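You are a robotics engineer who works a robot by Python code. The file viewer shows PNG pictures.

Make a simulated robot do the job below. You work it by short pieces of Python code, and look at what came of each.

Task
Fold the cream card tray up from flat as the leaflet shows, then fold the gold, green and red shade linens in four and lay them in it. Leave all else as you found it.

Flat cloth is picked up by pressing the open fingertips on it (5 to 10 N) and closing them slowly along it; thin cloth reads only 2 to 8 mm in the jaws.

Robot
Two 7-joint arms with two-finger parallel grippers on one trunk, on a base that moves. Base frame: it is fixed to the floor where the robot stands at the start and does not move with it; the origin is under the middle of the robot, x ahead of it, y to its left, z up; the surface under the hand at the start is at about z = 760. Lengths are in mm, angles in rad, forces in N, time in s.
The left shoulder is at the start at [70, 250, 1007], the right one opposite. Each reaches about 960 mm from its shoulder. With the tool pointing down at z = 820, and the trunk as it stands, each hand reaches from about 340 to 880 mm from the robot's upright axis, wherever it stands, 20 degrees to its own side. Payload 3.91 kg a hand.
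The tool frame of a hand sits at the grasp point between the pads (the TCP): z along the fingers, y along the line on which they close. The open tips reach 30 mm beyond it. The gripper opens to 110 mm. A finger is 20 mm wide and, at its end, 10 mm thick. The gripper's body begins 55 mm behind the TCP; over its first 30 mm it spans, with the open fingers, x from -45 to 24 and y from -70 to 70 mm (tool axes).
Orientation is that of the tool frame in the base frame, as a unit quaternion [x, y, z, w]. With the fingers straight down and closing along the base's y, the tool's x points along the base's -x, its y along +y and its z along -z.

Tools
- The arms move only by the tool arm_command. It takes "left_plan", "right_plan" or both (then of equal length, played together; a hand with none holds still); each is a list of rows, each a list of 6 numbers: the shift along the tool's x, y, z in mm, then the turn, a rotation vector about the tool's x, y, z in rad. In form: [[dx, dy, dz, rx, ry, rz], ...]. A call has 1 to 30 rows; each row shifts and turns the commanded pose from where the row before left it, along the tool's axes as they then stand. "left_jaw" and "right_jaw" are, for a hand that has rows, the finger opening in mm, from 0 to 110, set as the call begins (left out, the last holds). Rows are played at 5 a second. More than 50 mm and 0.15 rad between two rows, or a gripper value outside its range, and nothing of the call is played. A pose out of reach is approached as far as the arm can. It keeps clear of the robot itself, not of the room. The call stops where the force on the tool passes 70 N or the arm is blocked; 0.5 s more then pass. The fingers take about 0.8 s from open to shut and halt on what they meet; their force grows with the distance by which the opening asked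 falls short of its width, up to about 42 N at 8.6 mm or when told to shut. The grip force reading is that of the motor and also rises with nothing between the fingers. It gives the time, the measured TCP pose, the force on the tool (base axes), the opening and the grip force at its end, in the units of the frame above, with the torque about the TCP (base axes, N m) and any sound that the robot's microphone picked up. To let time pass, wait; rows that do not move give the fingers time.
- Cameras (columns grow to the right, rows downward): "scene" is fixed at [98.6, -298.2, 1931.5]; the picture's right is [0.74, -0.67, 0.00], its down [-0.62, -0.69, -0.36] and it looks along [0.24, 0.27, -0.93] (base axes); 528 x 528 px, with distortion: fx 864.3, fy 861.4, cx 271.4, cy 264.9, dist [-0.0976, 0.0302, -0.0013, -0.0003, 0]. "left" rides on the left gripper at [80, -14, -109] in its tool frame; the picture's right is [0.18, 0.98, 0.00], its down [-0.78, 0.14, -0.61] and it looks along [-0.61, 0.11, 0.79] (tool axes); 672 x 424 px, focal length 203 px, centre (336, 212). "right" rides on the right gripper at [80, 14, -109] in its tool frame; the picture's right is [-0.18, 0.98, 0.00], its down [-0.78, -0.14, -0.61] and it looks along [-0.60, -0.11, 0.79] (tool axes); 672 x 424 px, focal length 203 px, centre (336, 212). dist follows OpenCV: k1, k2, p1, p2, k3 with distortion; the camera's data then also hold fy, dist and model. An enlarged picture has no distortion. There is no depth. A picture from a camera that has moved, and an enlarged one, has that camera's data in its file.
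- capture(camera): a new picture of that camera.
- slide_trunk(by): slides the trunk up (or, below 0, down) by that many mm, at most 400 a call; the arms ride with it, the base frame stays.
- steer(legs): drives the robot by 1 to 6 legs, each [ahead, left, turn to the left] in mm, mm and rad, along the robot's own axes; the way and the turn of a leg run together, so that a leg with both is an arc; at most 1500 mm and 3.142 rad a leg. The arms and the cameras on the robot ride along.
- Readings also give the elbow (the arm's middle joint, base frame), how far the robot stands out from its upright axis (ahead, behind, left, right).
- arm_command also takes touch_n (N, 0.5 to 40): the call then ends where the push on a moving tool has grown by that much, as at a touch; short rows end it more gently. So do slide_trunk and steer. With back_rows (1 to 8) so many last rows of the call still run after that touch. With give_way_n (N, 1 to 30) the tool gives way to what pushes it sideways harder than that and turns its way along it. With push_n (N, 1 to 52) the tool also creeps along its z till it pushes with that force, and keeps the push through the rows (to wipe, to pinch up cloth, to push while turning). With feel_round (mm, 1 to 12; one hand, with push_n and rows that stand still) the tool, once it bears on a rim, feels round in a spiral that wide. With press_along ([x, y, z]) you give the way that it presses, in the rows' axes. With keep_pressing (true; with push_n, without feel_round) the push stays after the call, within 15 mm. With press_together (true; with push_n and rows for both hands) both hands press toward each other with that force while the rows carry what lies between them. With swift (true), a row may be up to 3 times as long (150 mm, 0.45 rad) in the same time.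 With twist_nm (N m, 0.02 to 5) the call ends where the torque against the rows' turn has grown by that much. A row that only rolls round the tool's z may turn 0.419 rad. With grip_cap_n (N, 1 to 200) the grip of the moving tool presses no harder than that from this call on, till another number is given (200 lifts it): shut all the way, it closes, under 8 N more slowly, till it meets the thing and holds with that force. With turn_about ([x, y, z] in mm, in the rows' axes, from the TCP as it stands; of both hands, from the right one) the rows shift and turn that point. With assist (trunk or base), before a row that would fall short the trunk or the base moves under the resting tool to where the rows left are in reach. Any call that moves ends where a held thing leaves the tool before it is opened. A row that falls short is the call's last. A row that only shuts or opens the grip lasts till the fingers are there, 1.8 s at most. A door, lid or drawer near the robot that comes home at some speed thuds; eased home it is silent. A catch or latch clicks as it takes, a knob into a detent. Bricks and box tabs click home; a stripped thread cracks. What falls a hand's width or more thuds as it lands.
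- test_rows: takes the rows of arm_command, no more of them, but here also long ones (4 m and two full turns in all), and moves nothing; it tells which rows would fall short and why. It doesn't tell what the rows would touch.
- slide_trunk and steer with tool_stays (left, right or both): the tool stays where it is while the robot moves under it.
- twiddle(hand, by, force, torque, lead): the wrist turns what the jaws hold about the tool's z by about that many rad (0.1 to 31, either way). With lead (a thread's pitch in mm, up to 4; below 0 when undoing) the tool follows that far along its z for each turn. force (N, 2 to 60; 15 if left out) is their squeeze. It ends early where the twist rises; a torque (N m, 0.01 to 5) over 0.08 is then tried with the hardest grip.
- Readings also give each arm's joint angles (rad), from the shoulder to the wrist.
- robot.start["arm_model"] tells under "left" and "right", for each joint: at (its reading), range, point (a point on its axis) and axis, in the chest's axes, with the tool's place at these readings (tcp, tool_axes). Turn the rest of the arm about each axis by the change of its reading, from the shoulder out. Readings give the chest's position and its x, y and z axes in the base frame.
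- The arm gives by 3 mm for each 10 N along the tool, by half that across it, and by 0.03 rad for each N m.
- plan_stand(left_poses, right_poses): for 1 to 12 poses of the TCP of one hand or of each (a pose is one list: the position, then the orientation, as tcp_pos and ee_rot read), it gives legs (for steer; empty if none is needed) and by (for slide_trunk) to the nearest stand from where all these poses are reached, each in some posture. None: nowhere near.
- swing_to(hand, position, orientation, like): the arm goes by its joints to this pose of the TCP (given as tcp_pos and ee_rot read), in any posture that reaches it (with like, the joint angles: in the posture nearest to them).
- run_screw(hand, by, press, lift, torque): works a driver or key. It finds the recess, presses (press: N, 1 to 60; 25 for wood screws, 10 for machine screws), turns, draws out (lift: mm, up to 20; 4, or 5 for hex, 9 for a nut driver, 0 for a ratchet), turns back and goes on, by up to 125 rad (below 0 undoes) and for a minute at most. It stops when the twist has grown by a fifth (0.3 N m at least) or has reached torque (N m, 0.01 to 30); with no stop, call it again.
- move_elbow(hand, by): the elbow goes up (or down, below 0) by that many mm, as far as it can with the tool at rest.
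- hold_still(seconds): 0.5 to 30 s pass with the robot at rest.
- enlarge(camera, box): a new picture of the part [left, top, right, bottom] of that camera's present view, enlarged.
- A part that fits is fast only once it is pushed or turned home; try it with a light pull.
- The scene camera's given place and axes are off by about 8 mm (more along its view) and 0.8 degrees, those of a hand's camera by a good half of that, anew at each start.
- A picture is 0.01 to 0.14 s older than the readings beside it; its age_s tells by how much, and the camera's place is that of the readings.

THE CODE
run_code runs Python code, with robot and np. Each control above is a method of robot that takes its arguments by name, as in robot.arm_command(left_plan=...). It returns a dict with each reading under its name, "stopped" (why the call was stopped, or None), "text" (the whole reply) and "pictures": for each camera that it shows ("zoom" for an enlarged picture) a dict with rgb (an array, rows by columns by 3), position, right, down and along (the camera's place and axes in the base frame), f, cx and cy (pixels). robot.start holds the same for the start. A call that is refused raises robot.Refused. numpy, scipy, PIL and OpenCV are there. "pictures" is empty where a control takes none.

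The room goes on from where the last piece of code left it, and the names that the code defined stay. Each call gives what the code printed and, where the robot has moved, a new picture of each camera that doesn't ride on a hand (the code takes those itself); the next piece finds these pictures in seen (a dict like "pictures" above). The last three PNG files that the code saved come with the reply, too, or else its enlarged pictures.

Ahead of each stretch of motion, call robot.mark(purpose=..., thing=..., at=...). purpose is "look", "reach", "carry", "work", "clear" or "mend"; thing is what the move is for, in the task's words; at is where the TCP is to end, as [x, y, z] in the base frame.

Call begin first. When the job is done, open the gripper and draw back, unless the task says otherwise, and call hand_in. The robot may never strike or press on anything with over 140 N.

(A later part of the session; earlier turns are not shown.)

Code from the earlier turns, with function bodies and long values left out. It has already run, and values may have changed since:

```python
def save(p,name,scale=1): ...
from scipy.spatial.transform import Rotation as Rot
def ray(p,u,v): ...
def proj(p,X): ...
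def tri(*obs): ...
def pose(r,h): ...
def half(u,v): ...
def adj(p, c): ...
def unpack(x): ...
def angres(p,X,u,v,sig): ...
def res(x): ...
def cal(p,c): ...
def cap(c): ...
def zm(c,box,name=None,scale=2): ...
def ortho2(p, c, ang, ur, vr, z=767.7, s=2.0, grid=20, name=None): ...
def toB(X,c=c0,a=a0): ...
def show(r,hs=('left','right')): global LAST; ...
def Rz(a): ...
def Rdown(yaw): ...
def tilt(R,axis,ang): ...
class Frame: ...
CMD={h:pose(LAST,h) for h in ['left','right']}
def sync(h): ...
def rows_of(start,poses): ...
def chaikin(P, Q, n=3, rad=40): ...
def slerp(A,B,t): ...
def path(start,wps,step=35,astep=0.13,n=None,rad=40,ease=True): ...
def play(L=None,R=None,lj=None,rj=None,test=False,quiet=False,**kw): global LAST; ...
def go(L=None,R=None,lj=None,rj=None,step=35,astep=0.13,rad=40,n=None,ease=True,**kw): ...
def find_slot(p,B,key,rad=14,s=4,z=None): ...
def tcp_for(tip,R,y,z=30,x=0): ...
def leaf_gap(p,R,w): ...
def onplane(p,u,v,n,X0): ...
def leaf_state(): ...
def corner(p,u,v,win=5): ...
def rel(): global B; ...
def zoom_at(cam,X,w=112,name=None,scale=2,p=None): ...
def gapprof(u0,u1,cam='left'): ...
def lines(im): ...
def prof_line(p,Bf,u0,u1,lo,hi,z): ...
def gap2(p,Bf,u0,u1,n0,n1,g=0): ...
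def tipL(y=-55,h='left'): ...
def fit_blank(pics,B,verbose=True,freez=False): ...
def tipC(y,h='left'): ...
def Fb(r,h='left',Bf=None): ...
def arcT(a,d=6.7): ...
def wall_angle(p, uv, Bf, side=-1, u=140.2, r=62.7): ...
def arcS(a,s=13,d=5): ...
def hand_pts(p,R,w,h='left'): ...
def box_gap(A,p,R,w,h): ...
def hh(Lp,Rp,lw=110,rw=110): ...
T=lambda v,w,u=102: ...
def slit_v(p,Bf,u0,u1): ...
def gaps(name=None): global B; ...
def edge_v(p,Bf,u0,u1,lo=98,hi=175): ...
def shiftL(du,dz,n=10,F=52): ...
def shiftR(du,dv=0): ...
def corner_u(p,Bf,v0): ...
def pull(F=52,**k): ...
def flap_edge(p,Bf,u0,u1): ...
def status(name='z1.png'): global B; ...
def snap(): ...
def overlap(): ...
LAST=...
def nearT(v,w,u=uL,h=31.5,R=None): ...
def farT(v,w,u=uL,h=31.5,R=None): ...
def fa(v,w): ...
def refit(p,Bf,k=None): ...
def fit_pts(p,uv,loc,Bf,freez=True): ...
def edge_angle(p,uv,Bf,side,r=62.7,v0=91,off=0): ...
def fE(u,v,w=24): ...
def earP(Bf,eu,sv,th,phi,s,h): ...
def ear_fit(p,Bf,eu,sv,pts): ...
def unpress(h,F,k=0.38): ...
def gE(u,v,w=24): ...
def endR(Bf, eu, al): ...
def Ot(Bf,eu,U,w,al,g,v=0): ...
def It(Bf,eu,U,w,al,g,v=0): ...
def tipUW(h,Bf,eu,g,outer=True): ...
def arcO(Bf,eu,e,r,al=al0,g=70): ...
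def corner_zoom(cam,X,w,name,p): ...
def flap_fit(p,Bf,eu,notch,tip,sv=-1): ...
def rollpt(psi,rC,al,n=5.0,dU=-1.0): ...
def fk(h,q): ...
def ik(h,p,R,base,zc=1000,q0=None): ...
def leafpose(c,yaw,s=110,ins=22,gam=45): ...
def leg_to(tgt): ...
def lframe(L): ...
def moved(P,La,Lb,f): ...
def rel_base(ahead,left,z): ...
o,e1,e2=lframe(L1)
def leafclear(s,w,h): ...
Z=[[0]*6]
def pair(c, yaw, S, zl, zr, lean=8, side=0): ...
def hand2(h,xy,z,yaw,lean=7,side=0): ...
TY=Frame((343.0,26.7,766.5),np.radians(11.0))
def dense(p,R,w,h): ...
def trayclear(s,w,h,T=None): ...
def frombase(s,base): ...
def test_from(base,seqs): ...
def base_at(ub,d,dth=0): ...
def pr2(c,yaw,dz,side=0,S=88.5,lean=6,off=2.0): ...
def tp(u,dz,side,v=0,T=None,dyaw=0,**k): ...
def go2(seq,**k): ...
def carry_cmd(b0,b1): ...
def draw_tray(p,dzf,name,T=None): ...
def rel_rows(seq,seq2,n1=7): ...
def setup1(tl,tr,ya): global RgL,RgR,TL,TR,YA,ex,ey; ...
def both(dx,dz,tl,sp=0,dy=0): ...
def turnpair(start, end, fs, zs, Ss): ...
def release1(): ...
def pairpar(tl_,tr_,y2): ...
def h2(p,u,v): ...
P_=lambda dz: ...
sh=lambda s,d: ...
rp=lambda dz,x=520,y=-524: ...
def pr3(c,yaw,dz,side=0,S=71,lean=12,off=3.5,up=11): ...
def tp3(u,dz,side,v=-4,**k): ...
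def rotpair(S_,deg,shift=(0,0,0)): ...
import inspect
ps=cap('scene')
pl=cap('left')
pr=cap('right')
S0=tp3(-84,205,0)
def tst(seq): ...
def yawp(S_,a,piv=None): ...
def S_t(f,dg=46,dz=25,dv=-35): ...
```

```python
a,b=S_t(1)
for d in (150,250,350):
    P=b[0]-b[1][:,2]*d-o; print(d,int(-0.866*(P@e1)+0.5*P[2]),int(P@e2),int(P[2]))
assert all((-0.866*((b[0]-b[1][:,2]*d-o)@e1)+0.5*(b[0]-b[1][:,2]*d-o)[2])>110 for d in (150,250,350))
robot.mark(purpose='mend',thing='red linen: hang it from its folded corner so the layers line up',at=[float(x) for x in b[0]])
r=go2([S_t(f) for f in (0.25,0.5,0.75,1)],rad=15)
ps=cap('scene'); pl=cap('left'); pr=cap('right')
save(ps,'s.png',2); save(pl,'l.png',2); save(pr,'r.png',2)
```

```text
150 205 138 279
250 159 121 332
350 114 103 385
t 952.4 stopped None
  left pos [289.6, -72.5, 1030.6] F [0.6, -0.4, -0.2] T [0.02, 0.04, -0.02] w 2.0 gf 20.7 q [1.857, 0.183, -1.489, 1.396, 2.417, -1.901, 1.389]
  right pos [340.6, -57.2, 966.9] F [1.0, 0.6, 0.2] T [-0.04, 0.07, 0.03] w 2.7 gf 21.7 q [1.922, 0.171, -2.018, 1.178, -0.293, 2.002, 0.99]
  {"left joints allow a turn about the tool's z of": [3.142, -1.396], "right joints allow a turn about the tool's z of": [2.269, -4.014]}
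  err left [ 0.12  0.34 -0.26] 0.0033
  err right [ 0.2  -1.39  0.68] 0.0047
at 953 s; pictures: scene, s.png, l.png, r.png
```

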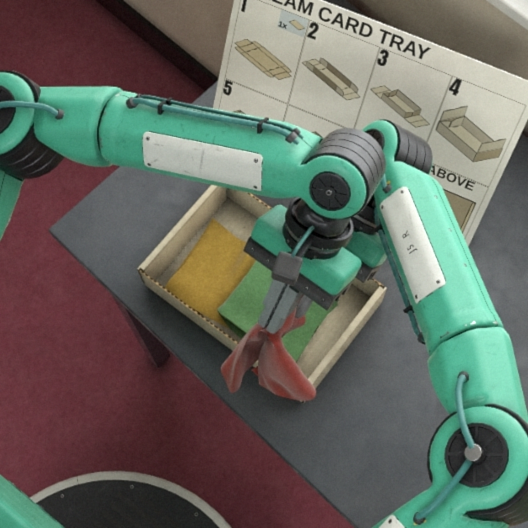

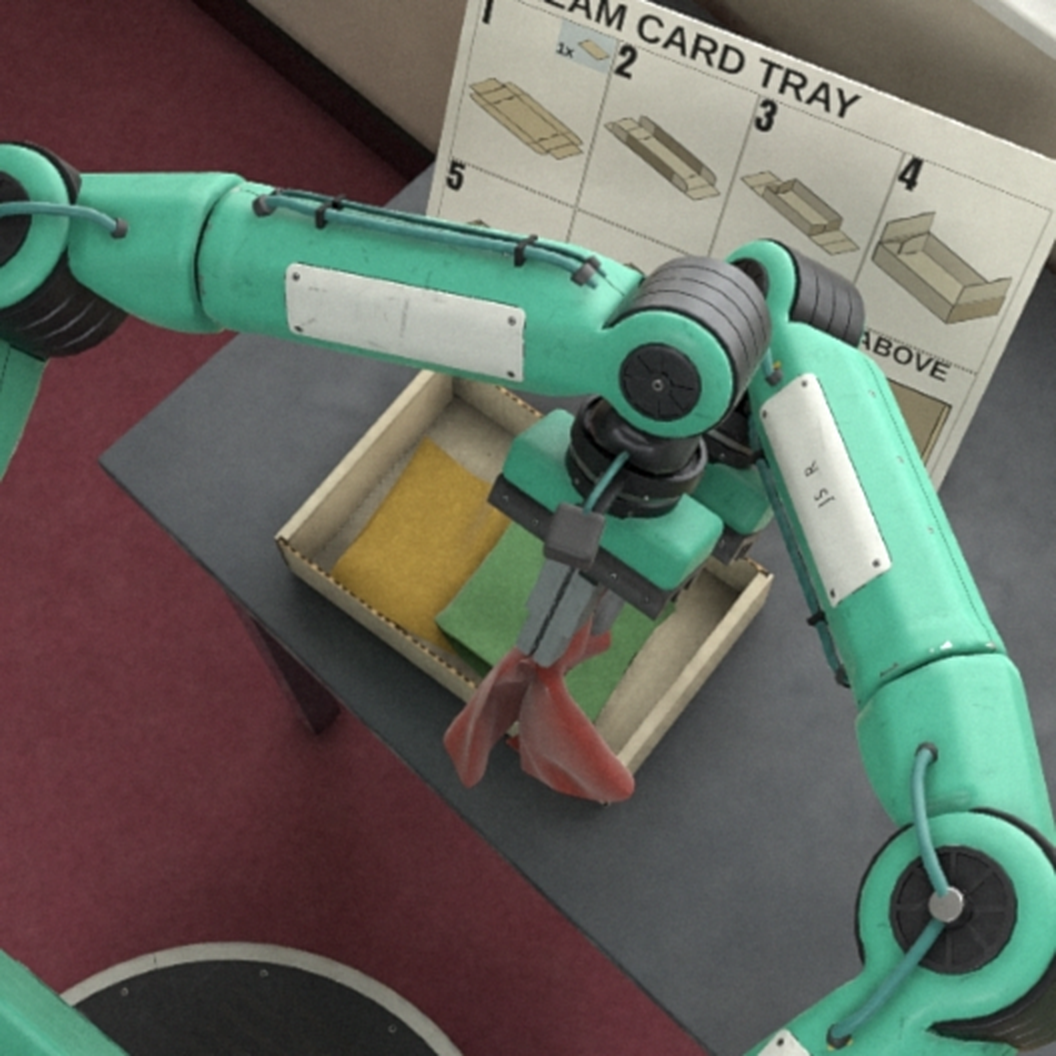

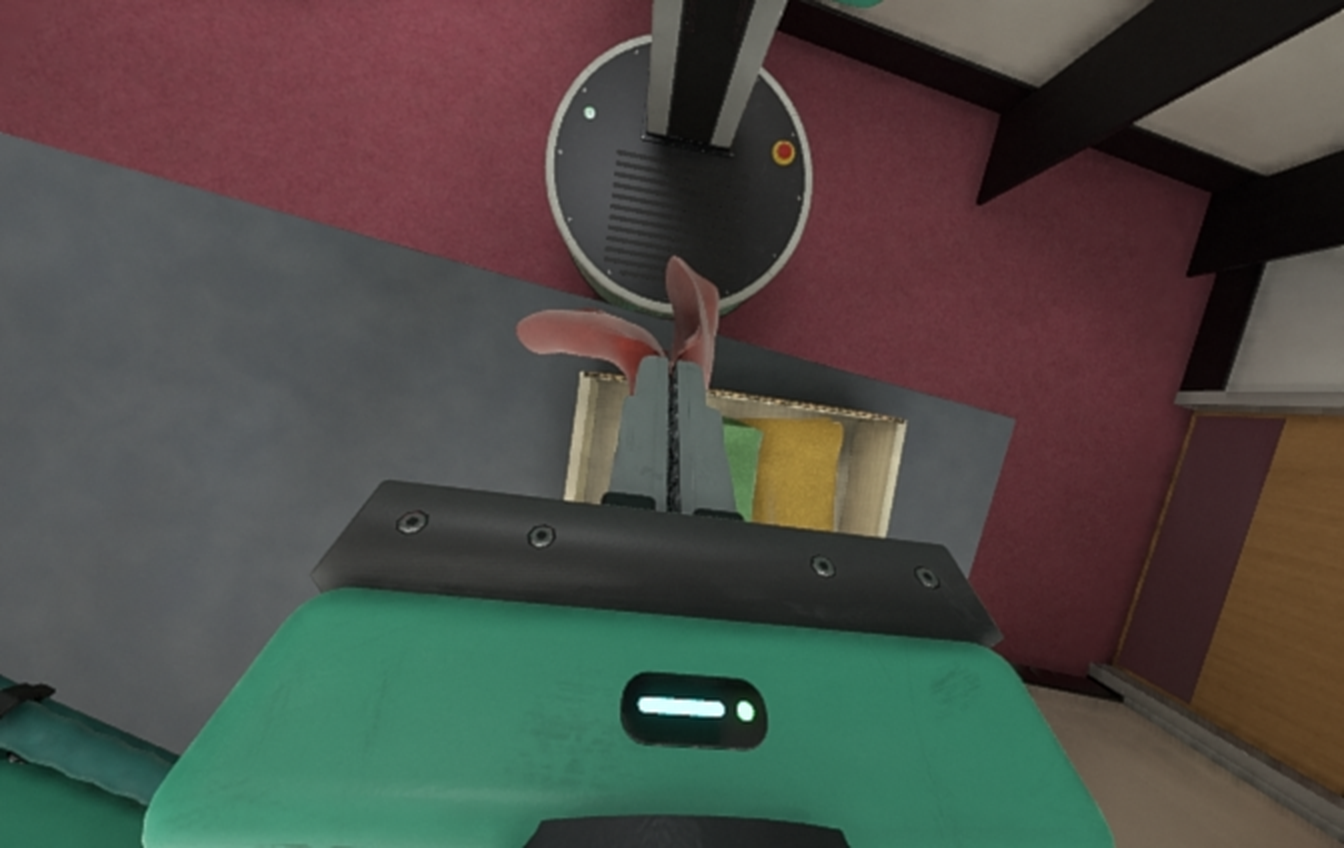

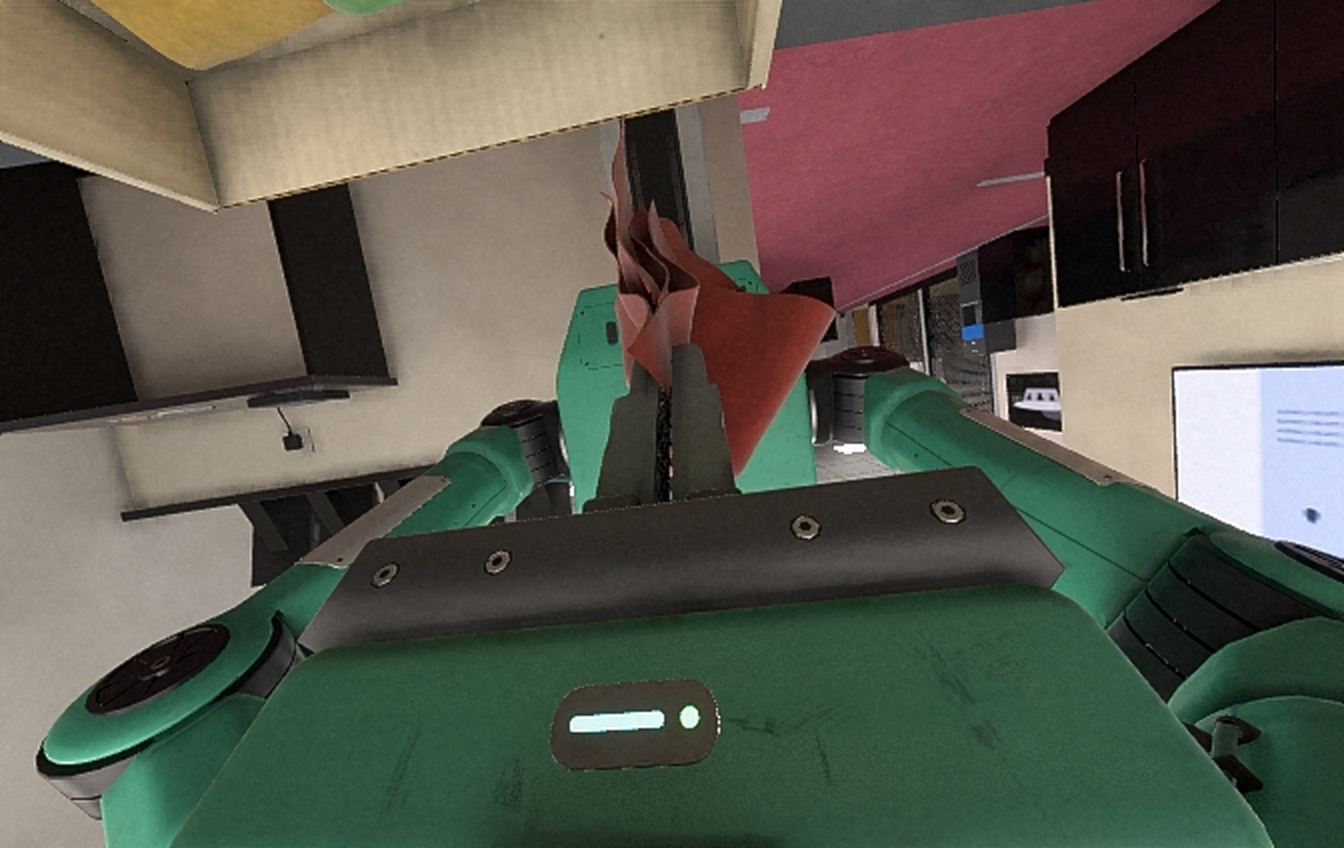

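```python
z0=zm('right',[270,40,430,250],'z0.png',1)
r=robot.arm_command(right_plan=Z*4,right_jaw=34); LAST=r; show(r,('right',))
z1=zm('right',[270,40,430,250],'z1.png',1)
z2=zm('scene',[200,280,340,420],'z2.png',1)
```

```text
t 954.2 stopped None
  right pos [340.6, -57.1, 965.9] F [1.2, 0.3, 0.1] T [0.0, 0.08, 0.02] w 33.7 gf 0.0 q [1.92, 0.171, -2.016, 1.178, -0.295, 2.0, 0.99]
  {'left_mean force': [0.37, -0.51, -0.42], 'right_mean force': [1.16, 0.4, 0.17], "right joints allow a turn about the tool's z of": [2.269, -4.014]}
at 955 s; pictures: scene, z0.png, z1.png, z2.png
```

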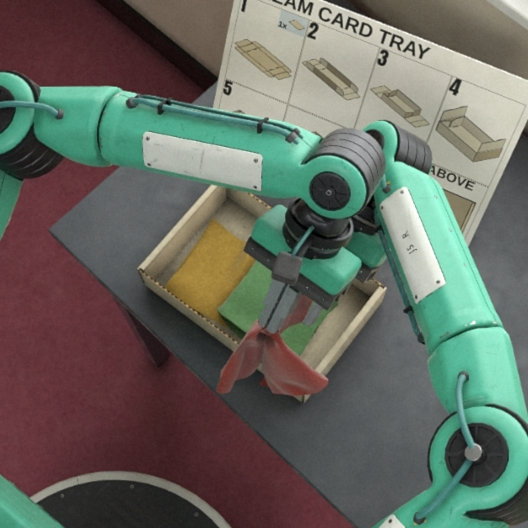

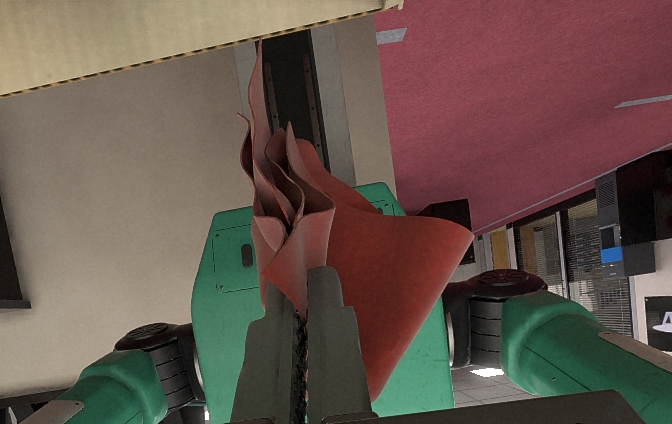

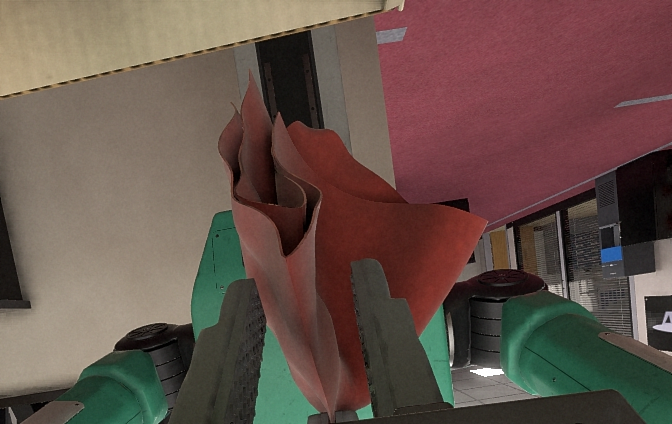

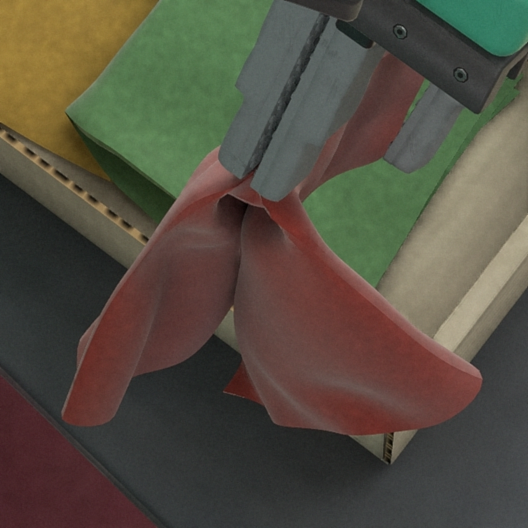

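```python
z1=zm('right',[285,60,385,200],'z1.png',2)
pl=zm('left',[230,90,410,220],'zl.png',2)
z2=zm('scene',[205,290,335,420],'z2.png',2)
print(z1['rgb'].shape,z1['f'],z1['cx'],z1['cy'],z1['position'])
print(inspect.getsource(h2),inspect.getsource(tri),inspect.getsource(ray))
```

```text
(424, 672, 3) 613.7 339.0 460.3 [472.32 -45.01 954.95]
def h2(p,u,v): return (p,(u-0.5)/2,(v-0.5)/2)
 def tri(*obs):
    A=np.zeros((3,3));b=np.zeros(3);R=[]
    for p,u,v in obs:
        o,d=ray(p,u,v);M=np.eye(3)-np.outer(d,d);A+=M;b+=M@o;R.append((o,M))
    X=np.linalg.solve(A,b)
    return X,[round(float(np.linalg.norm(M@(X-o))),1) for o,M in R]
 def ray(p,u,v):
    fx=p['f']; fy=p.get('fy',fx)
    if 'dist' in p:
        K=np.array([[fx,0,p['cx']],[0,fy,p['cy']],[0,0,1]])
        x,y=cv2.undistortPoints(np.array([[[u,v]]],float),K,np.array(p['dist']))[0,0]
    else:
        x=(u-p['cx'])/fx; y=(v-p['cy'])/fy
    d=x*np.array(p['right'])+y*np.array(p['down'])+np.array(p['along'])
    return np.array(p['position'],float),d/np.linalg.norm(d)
at 956 s; pictures: z1.png, zl.png, z2.png
```

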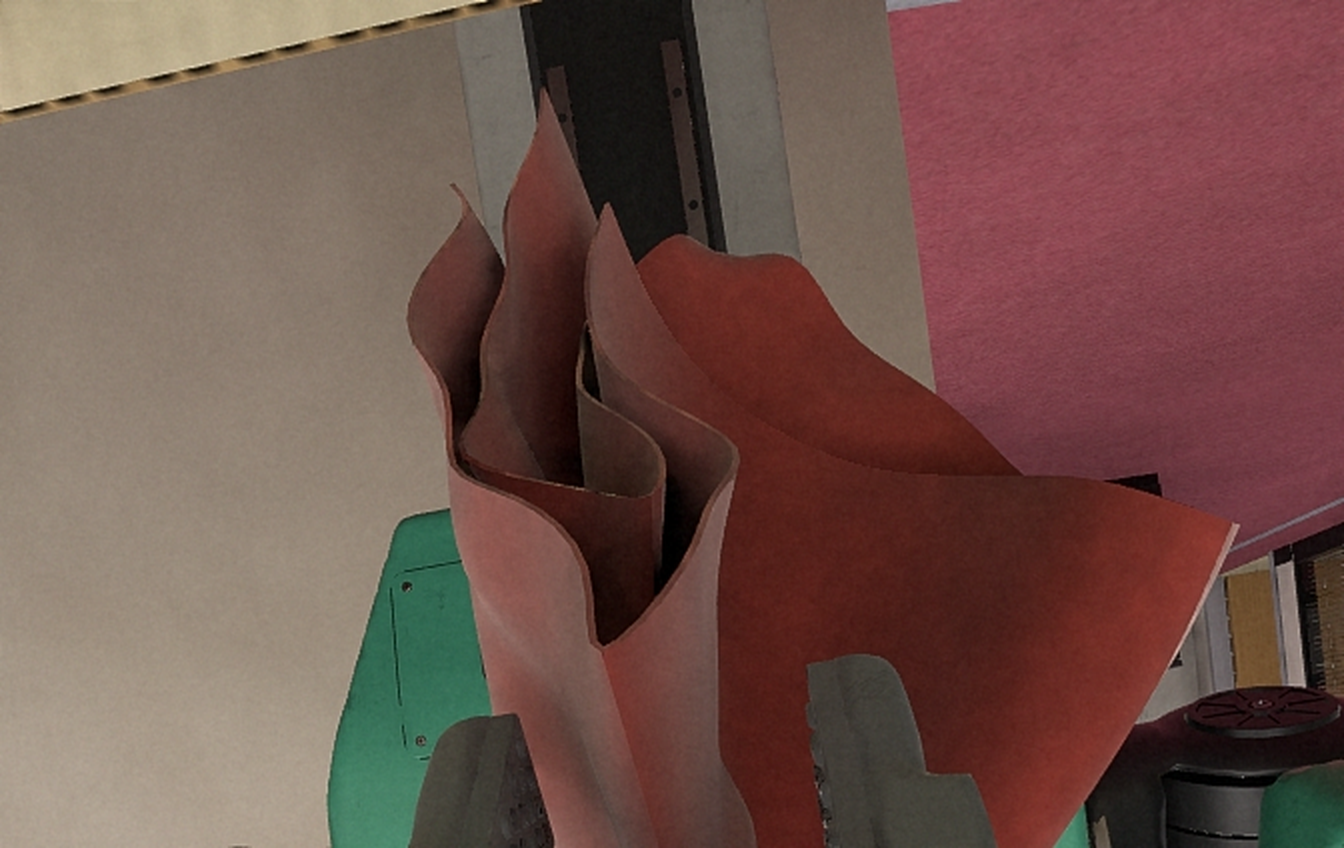

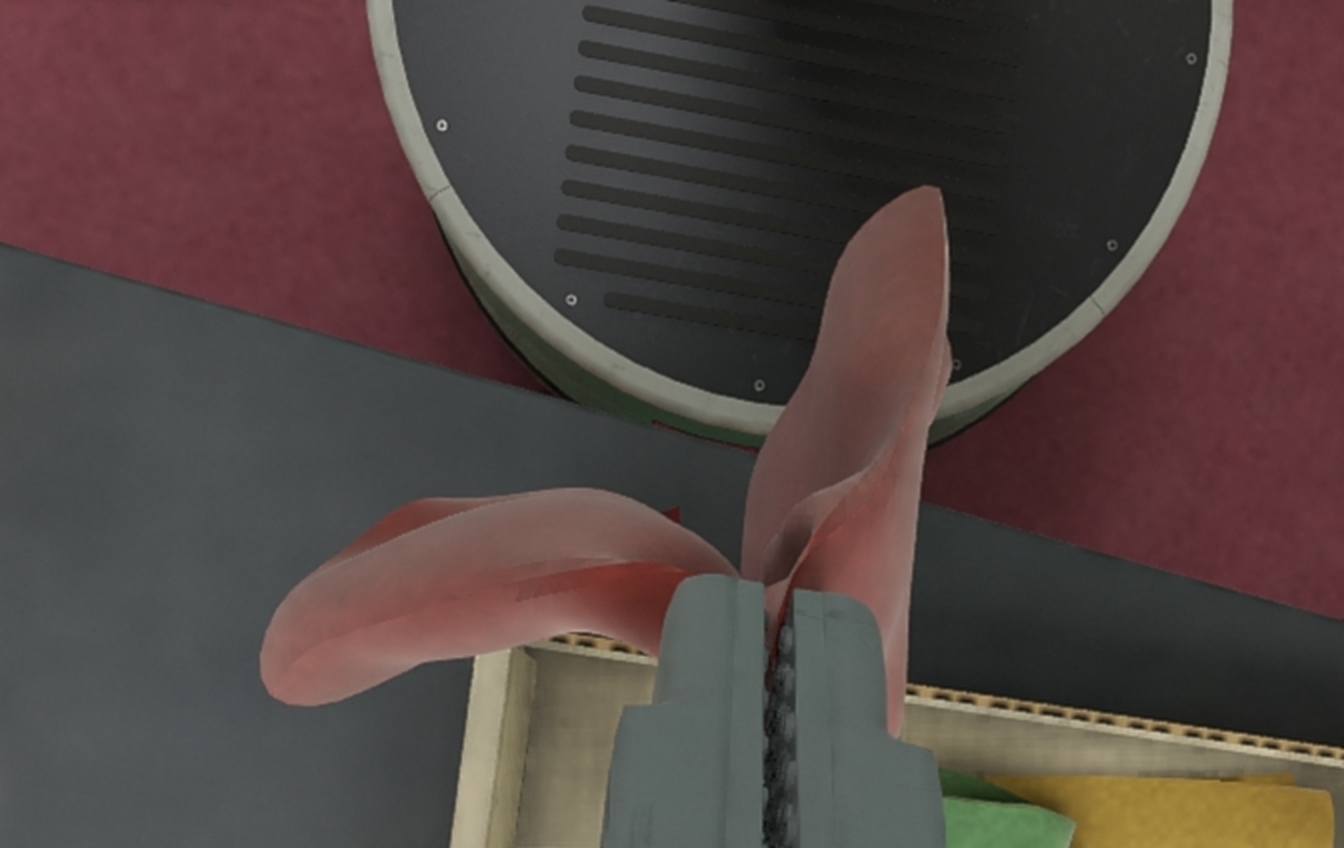

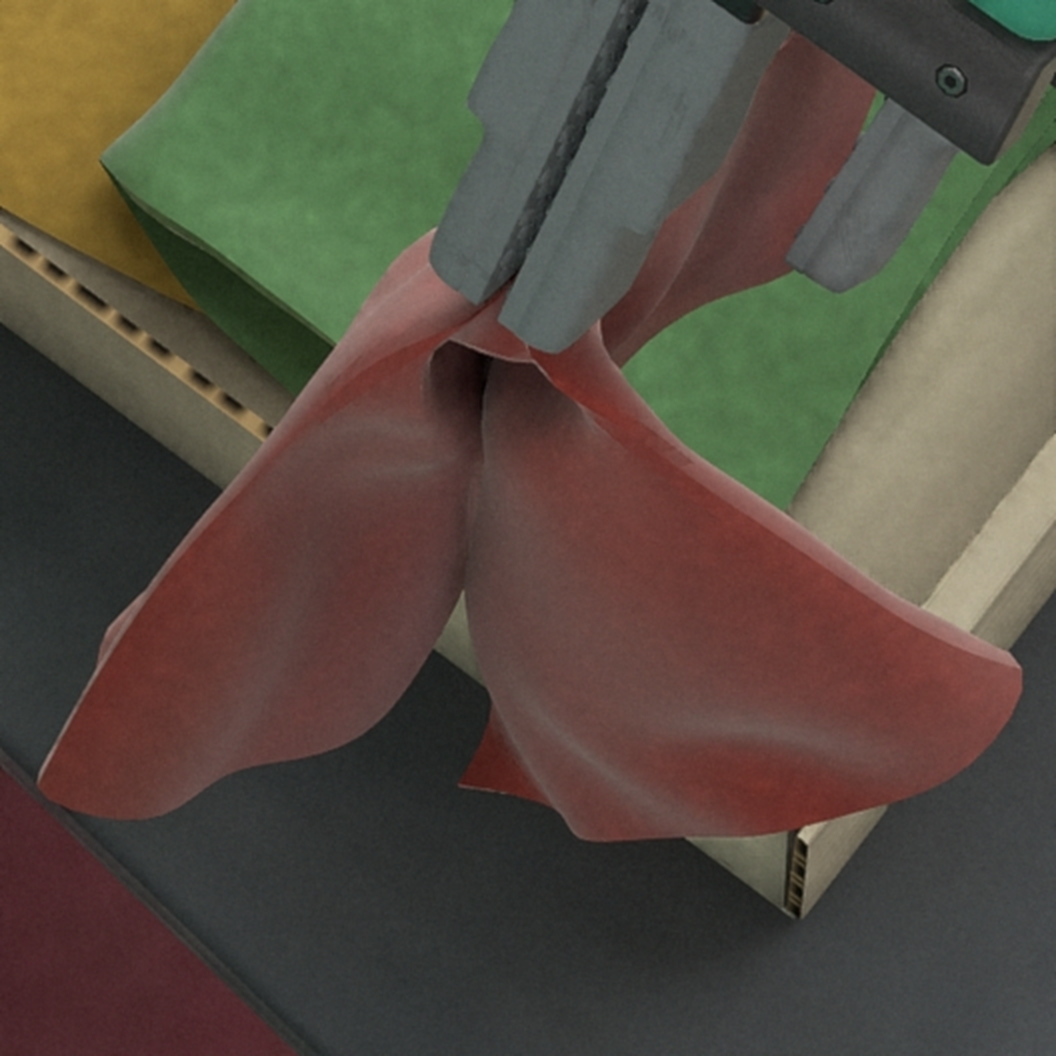

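```python
pL,QL=pose(LAST,'left') if 'left_tcp_pos' in LAST else CMD['left']; pR,QR=CMD['right']
apex=pL+QL@[0,0,5]
print('apex',apex.round(), TY.inv(apex).round())
def along_ray(p,u,v,Ds):
    o_,d=ray(*h2(p,u,v)); t0=(apex-o_)@d; h=np.linalg.norm(o_+t0*d-apex)
    out=[f'closest {h:.0f} at {(TY.inv(o_+t0*d)-TY.inv(apex)).round()}']
    for D in Ds:
        if D>h:
            for s in(-1,1):
                X=o_+(t0+s*np.sqrt(D*D-h*h))*d; out.append(f'D{D}{"+" if s>0 else "-"} {(TY.inv(X)-TY.inv(apex)).round()} tool {(QR.T@(X-pR)).round()}')
    return out
for n,(u,v),Ds in [('OL',(452,185),(150,160,170)),('IL',(544,90),(150,160,170)),('OR',(608,203),(150,160,170)),('outer crest',(603,645),(105,115,125)),('inner crestR',(655,490),(105,115,125)),('inner crestL',(462,455),(105,115,125)),('right tube end',(1235,525),(105,115))]:
    print(n); [print('   ',s) for s in along_ray(z1,u,v,Ds)]
print(tri(h2(z2,459,786),h2(pl,680,508)))
X,e=tri(h2(z1,1235,525),h2(z2,1018,665),h2(pl,275,690)); print('right tube end',(TY.inv(X)-TY.inv(apex)).round(),e)
X,e=tri(h2(z2,40,785),h2(pl,935,188)); print('left tube end',(TY.inv(X)-TY.inv(apex)).round(),e)
for n,uv in [('OL',(452,185)),('IL',(544,90)),('OR',(608,203))]:
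    X,e=tri(h2(z2,459,786),h2(pl,680,508),h2(z1,*uv)); print(n,(TY.inv(X)-TY.inv(apex)).round(),e)
```

```text
apex [ 287.  -73. 1026.] [-87. -74. 260.]
OL
    closest 149 at [  15.   69. -131.]
    D150- [  12.   85. -123.] tool [69. -5.  9.]
    D150+ [  18.   53. -139.] tool [ 66. -12.  44.]
    D160- [   5.  120. -105.] tool [ 72.   2. -31.]
    D160+ [  25.   18. -157.] tool [ 62. -19.  84.]
    D170- [  1. 141. -95.] tool [ 75.   6. -54.]
    D170+ [  29.   -3. -167.] tool [ 60. -23. 107.]
IL
    closest 154 at [   5.   75. -134.]
    D160- [   0.  114. -113.] tool [ 75.   6. -21.]
    D160+ [   9.   37. -155.] tool [71. -2. 66.]
    D170- [ -2. 138. -99.] tool [ 77.   9. -49.]
    D170+ [  12.   12. -169.] tool [69. -5. 94.]
OR
    closest 144 at [   2.   61. -130.]
    D150- [  -1.   99. -113.] tool [67.  8. -9.]
    D150+ [   5.   23. -148.] tool [57.  2. 74.]
    D160- [  -3.  124. -101.] tool [ 71.  10. -36.]
    D160+ [   6.   -2. -160.] tool [ 54.   0. 102.]
    D170- [ -4. 143. -92.] tool [ 73.  11. -57.]
    D170+ [   8.  -20. -169.] tool [ 52.  -1. 122.]
outer crest
    closest 97 at [ 15.  15. -95.]
    D105- [ 10.  54. -89.] tool [24. -3. 17.]
    D105+ [  20.  -24. -100.] tool [ -9. -14.  89.]
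    D115- [  7.  75. -87.] tool [33. -0. -3.]
    D115+ [  23.  -46. -103.] tool [-18. -16. 109.]
    D125- [  5.  92. -84.] tool [ 40.   2. -18.]
    D125+ [  25.  -63. -105.] tool [-25. -19. 124.]
inner crestR
    closest 114 at [   4.   28. -111.]
    D115- [   3.   38. -108.] tool [32.  4. 40.]
    D115+ [   5.   17. -114.] tool [25.  2. 61.]
    D125- [  0.  76. -99.] tool [44.  7.  3.]
    D125+ [   7.  -21. -123.] tool [13. -1. 98.]
inner crestL
    closest 125 at [  25.   40. -116.]
right tube end
    closest 118 at [-63.  36. -93.]
(array([239.75, -94.87, 865.37]), [0.6, 0.6])
right tube end [-77.   2. -98.] [1.7, 1.4, 1.9]
left tube end [  24. -100.  -87.] [1.3, 1.3]
OL [   5.  -47. -188.] [13.0, 19.7, 31.8]
IL [  -0.  -49. -201.] [7.1, 14.7, 18.6]
OR [  -4.  -50. -182.] [5.3, 9.8, 13.9]
at 956 s; pictures: none, as the robot has not moved
```

```python
zA=z1
pR,QR=CMD['right']
G=(pR+QR@[5,-2,16],QR)
print(hh(CMD['left'],G,3,44))
assert hh(CMD['left'],G,3,44)>=11
robot.mark(purpose='mend',thing='red linen: grip both layers of its crest anew',at=[float(x) for x in G[0]])
r=go(R=[G],rj=44,n=3)
zB=zm('right',[285,75,385,215],'z1.png',2)
z2b=zm('scene',[205,290,335,420],'z2.png',1)
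```

```text
24
t 956.4 stopped None
  right pos [329.9, -57.4, 953.1] F [1.1, 0.3, 0.3] T [0.01, 0.05, 0.0] w 43.7 gf 0.1 q [1.911, 0.183, -2.018, 1.229, -0.302, 1.96, 0.997]
  {"right joints allow a turn about the tool's z of": [1.396, -4.014]}
  err right [ 0.6  -1.47 -0.4 ] 0.0029
at 957 s; pictures: scene, z1.png, z2.png
```

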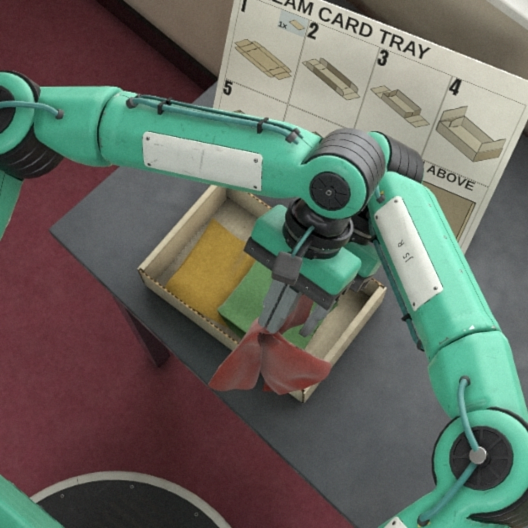

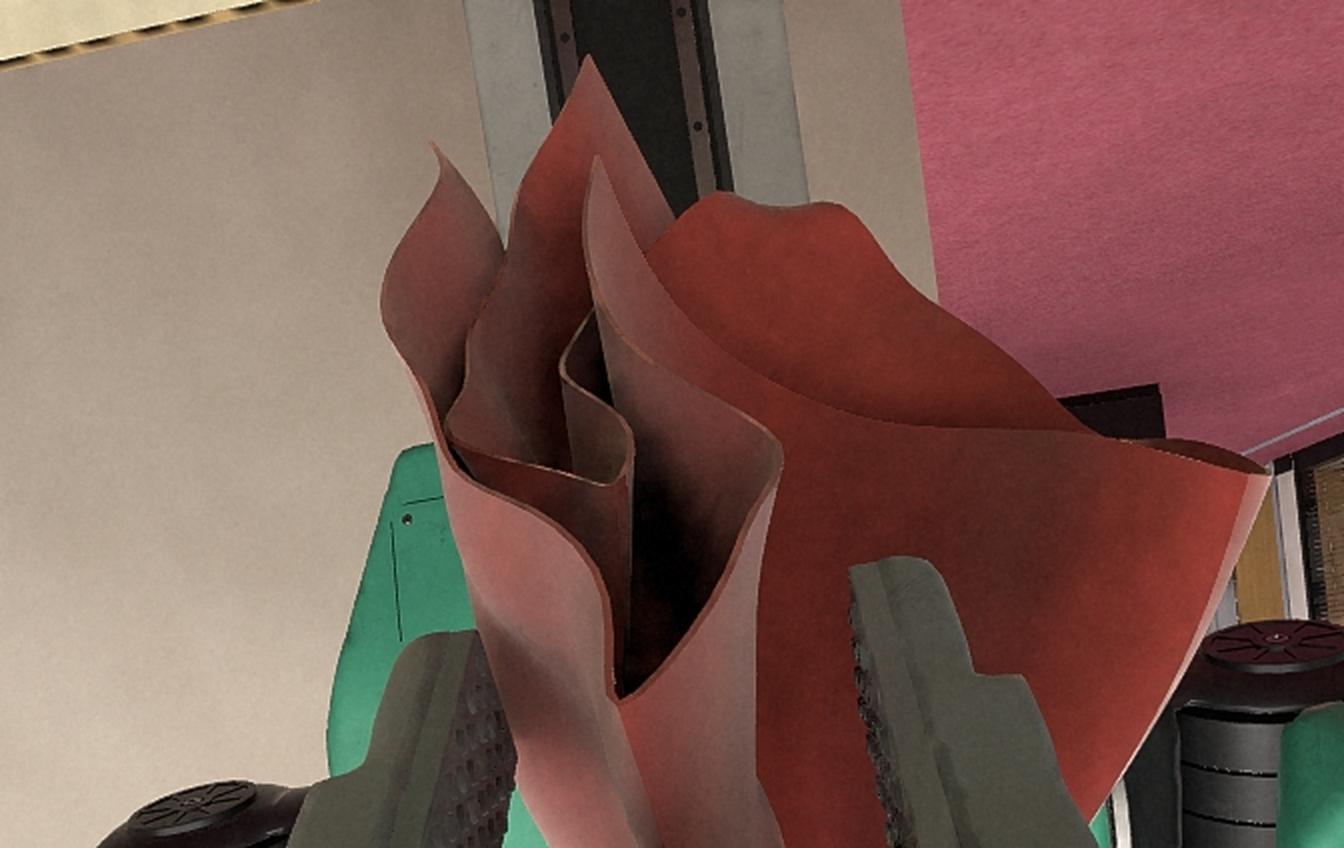

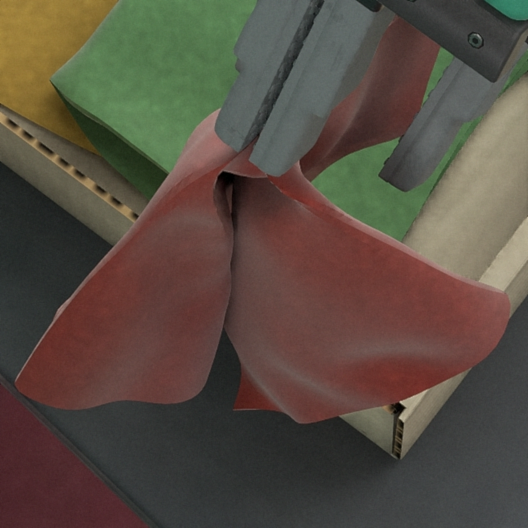

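```python
pR,QR=pose(LAST,'right')
for n,a,b in [('OL',(452,185),(432,142)),('IL',(544,90),(588,55)),('OR',(608,203),(597,155)),('outer crest',(603,645),(621,699)),('inner crestR',(650,495),(612,484)),('inner crestL',(462,455),(448,432)),('OR bulge',(738,455),(783,455)),('IR dent',(578,380),(561,368))]:
    X,e=tri(h2(zA,*a),h2(zB,*b)); print(n,(TY.inv(X)-TY.inv(apex)).round(),'r',round(np.linalg.norm(X-apex)),'tool',(QR.T@(X-pR)).round(),e)
for n,(u,v),Ds in [('OL',(432,142),(160,170)),('IL',(588,55),(160,170)),('OR',(597,155),(160,170)),('outer crest',(621,699),(105,115)),('inner crestR',(612,484),(115,125)),('inner crestL',(448,432),(125,135))]:
    print(n); [print('   ',s) for s in along_ray(zB,u,v,Ds)]
print('apex in tool',(QR.T@(apex-pR)).round())
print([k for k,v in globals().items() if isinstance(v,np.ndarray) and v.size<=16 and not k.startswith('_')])
```

```text
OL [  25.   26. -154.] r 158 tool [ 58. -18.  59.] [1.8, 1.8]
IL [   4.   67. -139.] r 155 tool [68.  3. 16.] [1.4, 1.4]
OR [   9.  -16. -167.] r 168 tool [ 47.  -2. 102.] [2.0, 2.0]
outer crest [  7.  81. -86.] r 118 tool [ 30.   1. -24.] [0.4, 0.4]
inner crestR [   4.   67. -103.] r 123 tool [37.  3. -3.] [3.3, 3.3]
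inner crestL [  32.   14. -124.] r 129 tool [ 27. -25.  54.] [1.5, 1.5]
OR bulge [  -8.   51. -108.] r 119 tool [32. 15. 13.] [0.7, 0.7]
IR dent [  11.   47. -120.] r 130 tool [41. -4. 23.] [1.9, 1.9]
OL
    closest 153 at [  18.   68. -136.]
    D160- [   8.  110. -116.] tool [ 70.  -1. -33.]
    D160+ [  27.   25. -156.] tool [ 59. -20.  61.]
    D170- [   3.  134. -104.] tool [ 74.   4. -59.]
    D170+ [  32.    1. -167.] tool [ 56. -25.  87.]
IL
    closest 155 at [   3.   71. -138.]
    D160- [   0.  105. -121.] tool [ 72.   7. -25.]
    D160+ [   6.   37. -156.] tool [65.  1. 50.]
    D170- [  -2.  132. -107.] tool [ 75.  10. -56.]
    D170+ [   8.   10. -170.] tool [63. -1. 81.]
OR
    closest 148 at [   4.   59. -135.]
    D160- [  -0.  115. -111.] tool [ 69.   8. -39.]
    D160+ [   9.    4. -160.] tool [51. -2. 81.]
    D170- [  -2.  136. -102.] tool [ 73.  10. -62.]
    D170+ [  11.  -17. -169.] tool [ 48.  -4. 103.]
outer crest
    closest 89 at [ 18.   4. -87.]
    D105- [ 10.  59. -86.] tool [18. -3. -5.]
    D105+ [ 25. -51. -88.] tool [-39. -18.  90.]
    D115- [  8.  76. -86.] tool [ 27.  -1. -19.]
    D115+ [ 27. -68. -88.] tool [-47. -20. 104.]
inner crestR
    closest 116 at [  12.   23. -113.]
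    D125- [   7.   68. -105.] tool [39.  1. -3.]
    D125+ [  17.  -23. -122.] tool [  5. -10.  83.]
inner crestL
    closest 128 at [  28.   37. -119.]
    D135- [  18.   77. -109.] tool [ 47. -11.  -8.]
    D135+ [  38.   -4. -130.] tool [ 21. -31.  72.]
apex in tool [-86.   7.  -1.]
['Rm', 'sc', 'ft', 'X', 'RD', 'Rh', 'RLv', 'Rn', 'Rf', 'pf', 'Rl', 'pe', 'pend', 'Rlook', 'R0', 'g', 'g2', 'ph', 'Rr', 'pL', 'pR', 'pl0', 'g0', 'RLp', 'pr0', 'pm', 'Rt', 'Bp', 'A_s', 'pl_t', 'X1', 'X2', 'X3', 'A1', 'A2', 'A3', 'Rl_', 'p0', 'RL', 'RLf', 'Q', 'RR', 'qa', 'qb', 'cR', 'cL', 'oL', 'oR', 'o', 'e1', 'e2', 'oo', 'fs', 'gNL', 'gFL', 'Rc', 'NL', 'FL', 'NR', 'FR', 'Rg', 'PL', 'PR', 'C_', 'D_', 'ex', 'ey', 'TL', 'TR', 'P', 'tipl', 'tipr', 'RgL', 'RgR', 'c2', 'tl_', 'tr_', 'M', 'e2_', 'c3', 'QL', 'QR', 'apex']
at 957 s; pictures: none, as the robot has not moved
```

```python
S1=(CMD['left'],CMD['right'])
def more(dl,dr,dx=0,dzt=0,sh=(0,0,0),yw=0):
    a,b=rotpair(S1,dl,sh)
    Q=Rot.from_rotvec(TY.u*np.radians(dr-dl)).as_matrix()@b[1]
    tip=b[0]+b[1]@[dx,0,10+dzt]
    return yawp((a,(tip-Q@[0,0,10],Q)),yw)
for dl,dr,dx,sh,yw in [(15,15,0,(0,0,10),0),(15,8,4,(0,0,10),0),(18,10,5,(0,0,10),0),(18,18,0,(0,0,10),-0.25),(22,14,5,(0,0,15),0),(22,14,5,(0,0,15),-0.25)]:
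    seq=[more(dl*f,dr*f,dx*f,0,np.array(sh)*f,yw*f) for f in (0.5,1)]
    a,b=seq[-1]
    print(dl,dr,yw,'hh',hh(a,b,3,44),'leaf',leafclear(b,44,'right'),'tray',trayclear(b,44,'right'),tst(seq)[1][:260].replace('\n',' | '))
```

```text
15 15 0 hh 24 leaf 124 tray [182, 57, 103, 54] right hand would fall short: row 3 (row 3: joint 6 at its end (1 is at the shoulder); short by 4.0 mm and 0.052 rad; the last pose is in reach with the trunk moved by 50.0 mm; with assist the robot looks for a place from which the rows are in reach)
15 8 0 hh 18 leaf 127 tray [185, 69, 98, 65] every row is in reach
18 10 0 hh 17 leaf 128 tray [182, 63, 96, 59] every row is in reach
18 18 -0.25 hh 24 leaf 135 tray [196, 44, 102, 49] every row is in reach
22 14 0 hh 17 leaf 131 tray [181, 58, 100, 57] left hand would fall short: row 4 (row 4: the arm would meet the other arm; short by 2.0 mm and 0.052 rad; another posture of the arm reaches the last pose; with assist the robot looks for a place from which the rows are in reach)
22 14 -0.25 hh 17 leaf 142 tray [197, 52, 100, 57] left hand would fall short: row 4 (row 4: joint 5, 6 at its end (1 is at the shoulder); short by 3.0 mm and 0.07 rad; the last pose is in reach with the trunk moved by 300.0 mm; with assist the robot looks for a place from which the rows are in reach)
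at 957 s; pictures: scene
```

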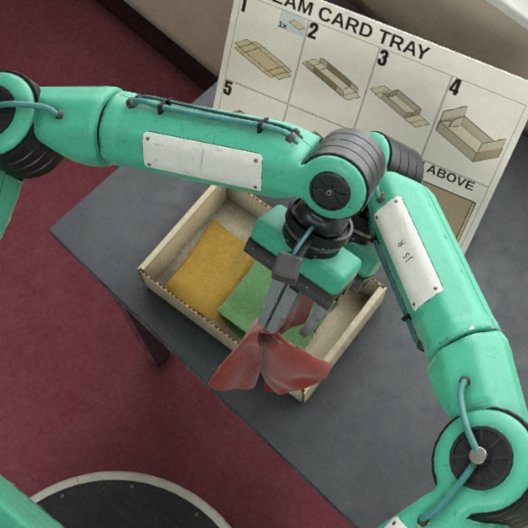

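```python
seq=[more(18*f,10*f,5*f,0,np.array([0,0,10])*f) for f in (0.5,1)]
robot.mark(purpose='mend',thing='red linen: nest its two crests',at=[float(x) for x in seq[-1][1][0]])
r=go2(seq,rad=10,n=5)
robot.hold_still(seconds=0.5)
zC=zm('right',[275,75,395,225],'z1.png',2)
z2c=zm('scene',[195,290,345,440],'z2.png',1)
```

```text
t 958.3 stopped None
  left pos [292.4, -72.6, 1037.8] F [0.5, -0.6, -0.6] T [0.0, 0.08, -0.06] w 2.0 gf 21.4 q [1.82, 0.141, -1.546, 1.253, 2.683, -2.005, 1.393]
  right pos [307.9, -61.8, 948.5] F [1.0, 0.5, 0.2] T [-0.02, 0.04, 0.02] w 43.7 gf 0.1 q [1.864, 0.197, -2.016, 1.271, -0.19, 1.995, 1.051]
  {"left joints allow a turn about the tool's z of": [2.793, -1.396], "right joints allow a turn about the tool's z of": [0.698, -4.014]}
  err left [ 0.23 -0.28 -0.49] 0.0032
  err right [ 0.63 -1.58  0.37] 0.0076
at 959 s; pictures: scene, z1.png, z2.png
```

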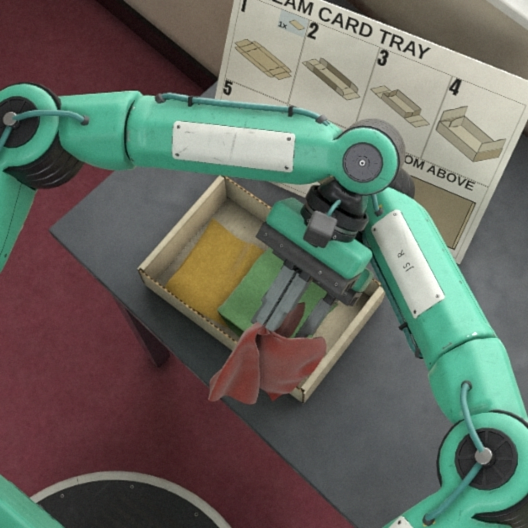

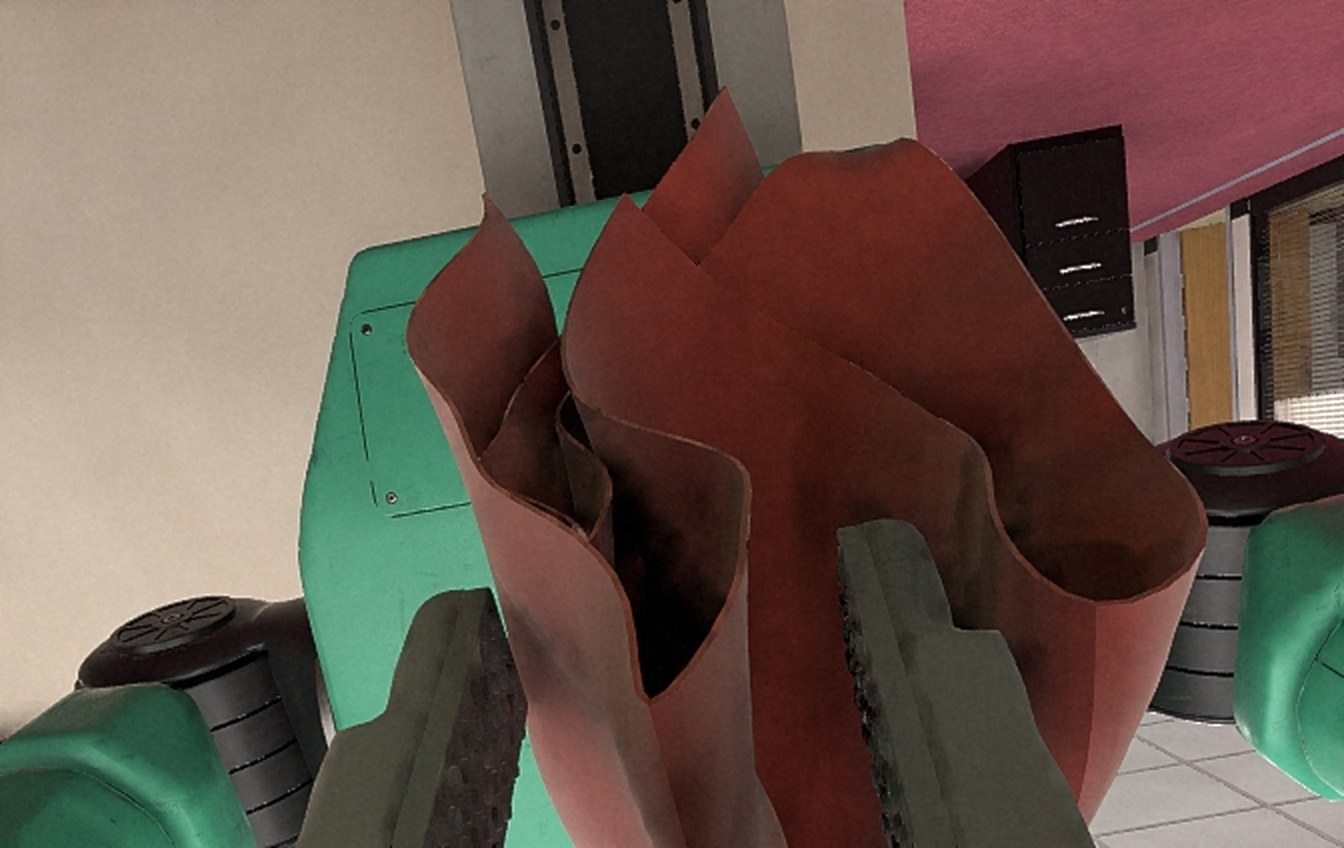

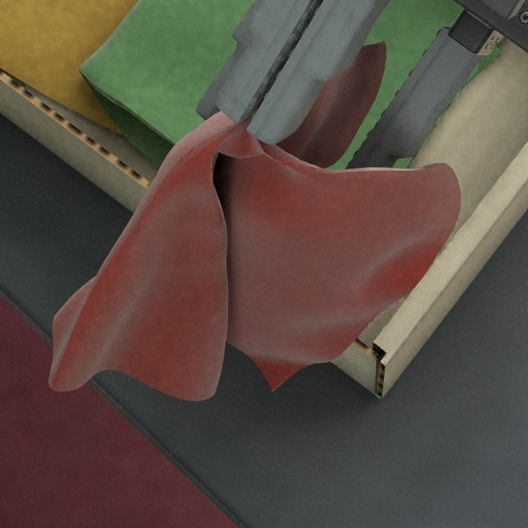

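```python
pL,QL=pose(LAST,'left'); pR,QR=pose(LAST,'right'); apex=pL+QL@[0,0,5]
X,e=tri(h2(zC,650,698),(z2c,385,43)); print('outer crest',(TY.inv(X)-TY.inv(apex)).round(),'r',round(np.linalg.norm(X-apex)),'tool',(QR.T@(X-pR)).round(),e)
for n,(u,v),Ds in [('OL',(486,193),(160,170)),('IL',(724,88),(165,175)),('OR',(625,194),(160,170)),('outer crest',(650,698),(112,118)),('inner crest',(590,540),(116,120,125,130))]:
    print(n); [print('   ',s) for s in along_ray(zC,u,v,Ds)]
print('apex in tool',(QR.T@(apex-pR)).round())
for n,uv in [('OL',(486,193)),('IL',(724,88)),('OR',(625,194))]:
    X,e=tri((z2c,274,391),h2(zC,*uv)); print(n,(TY.inv(X)-TY.inv(apex)).round(),e)
```

```text
outer crest [   4.   53. -101.] r 114 tool [ 26.   4. -24.] [2.9, 2.9]
OL
    closest 150 at [  15.   36. -145.]
    D160- [   6.   89. -133.] tool [ 69.   2. -44.]
    D160+ [  25.  -17. -157.] tool [ 51. -17.  62.]
    D170- [   1.  112. -128.] tool [ 73.   7. -68.]
    D170+ [  29.  -40. -163.] tool [ 47. -22.  86.]
IL
    closest 154 at [  -7.   40. -149.]
    D165- [  -6.   97. -133.] tool [ 72.  14. -52.]
    D165+ [  -8.  -18. -164.] tool [57. 16. 65.]
    D175- [  -6.  120. -127.] tool [ 75.  14. -76.]
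    D175+ [  -9.  -41. -170.] tool [54. 16. 89.]
OR
    closest 147 at [   3.   30. -144.]
    D160- [  -1.   91. -131.] tool [ 68.   9. -48.]
    D160+ [   8.  -31. -157.] tool [45. -0. 75.]
    D170- [  -3.  113. -127.] tool [ 72.  11. -70.]
    D170+ [   9.  -53. -161.] tool [41. -2. 97.]
outer crest
    closest 89 at [ 15. -15. -87.]
    D112- [   7.   50. -100.] tool [ 24.   1. -22.]
    D112+ [ 23. -81. -74.] tool [-51. -16.  90.]
    D118- [   6.   60. -102.] tool [ 29.   2. -30.]
    D118+ [ 24. -91. -72.] tool [-56. -17.  98.]
inner crest
    closest 113 at [  17.   -3. -111.]
    D116- [  13.   24. -113.] tool [26. -6.  7.]
    D116+ [  22.  -31. -110.] tool [  2. -14.  57.]
    D120- [  11.   38. -113.] tool [31. -4. -5.]
    D120+ [  24.  -44. -109.] tool [ -4. -16.  69.]
    D125- [   9.   50. -114.] tool [ 37.  -2. -16.]
    D125+ [  25.  -57. -108.] tool [ -9. -18.  81.]
    D130- [   8.   61. -115.] tool [ 41.  -0. -26.]
    D130+ [  27.  -68. -108.] tool [-14. -20.  90.]
apex in tool [-88.   8. -13.]
OL [  -1.  -53. -169.] [32.6, 32.6]
IL [ -21.  -57. -176.] [12.1, 12.1]
OR [ -12.  -57. -165.] [22.0, 22.0]
at 959 s; pictures: none, as the robot has not moved
```

```python
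pR,QR=CMD['right']
G=(pR+QR@[0,2,-10],QR)
print(hh(CMD['left'],G,3,44),hh(CMD['left'],G,3,3))
assert hh(CMD['left'],G,3,44)>=11
robot.mark(purpose='mend',thing='red linen: grip both crests again',at=[float(x) for x in G[0]])
r=play(R=path(CMD['right'],[G],n=2,ease=False)+[G]*5,rj=0,grip_cap_n=22)
zD=zm('right',[275,75,395,225],'z1.png',2)
S2=(CMD['left'],CMD['right'])
seq=[rotpair(S2,-64*f,np.array([0,0,-40*f])+TY.v*22*f) for f in (0.25,0.5,0.75,1)]
a,b=seq[-1]; print(TY.inv(a[0]).round(),TY.inv(b[0]).round(),a[1][:,2].round(2),b[1][:,2].round(2),tst(seq))
```

```text
17 17
t 961.0 stopped None
  right pos [316.4, -62.5, 951.3] F [1.1, 0.6, -0.1] T [-0.02, 0.07, 0.06] w 2.7 gf 41.9 q [1.983, 0.115, -2.25, 1.236, -0.052, 2.005, 0.876]
  {'left_mean force': [0.42, -0.8, -0.49], 'right_mean force': [1.28, 0.49, 0.1], "right joints allow a turn about the tool's z of": [0.175, -3.84]}
  err right [-0.35 -2.09 -0.57] 0.0039
[-87. -59. 236.] [-80.  31. 222.] [ 0.2   0.04 -0.98] [-0.07 -0.01 -1.  ] (10, 'every row is in reach')
at 962 s; pictures: scene, z1.png
```

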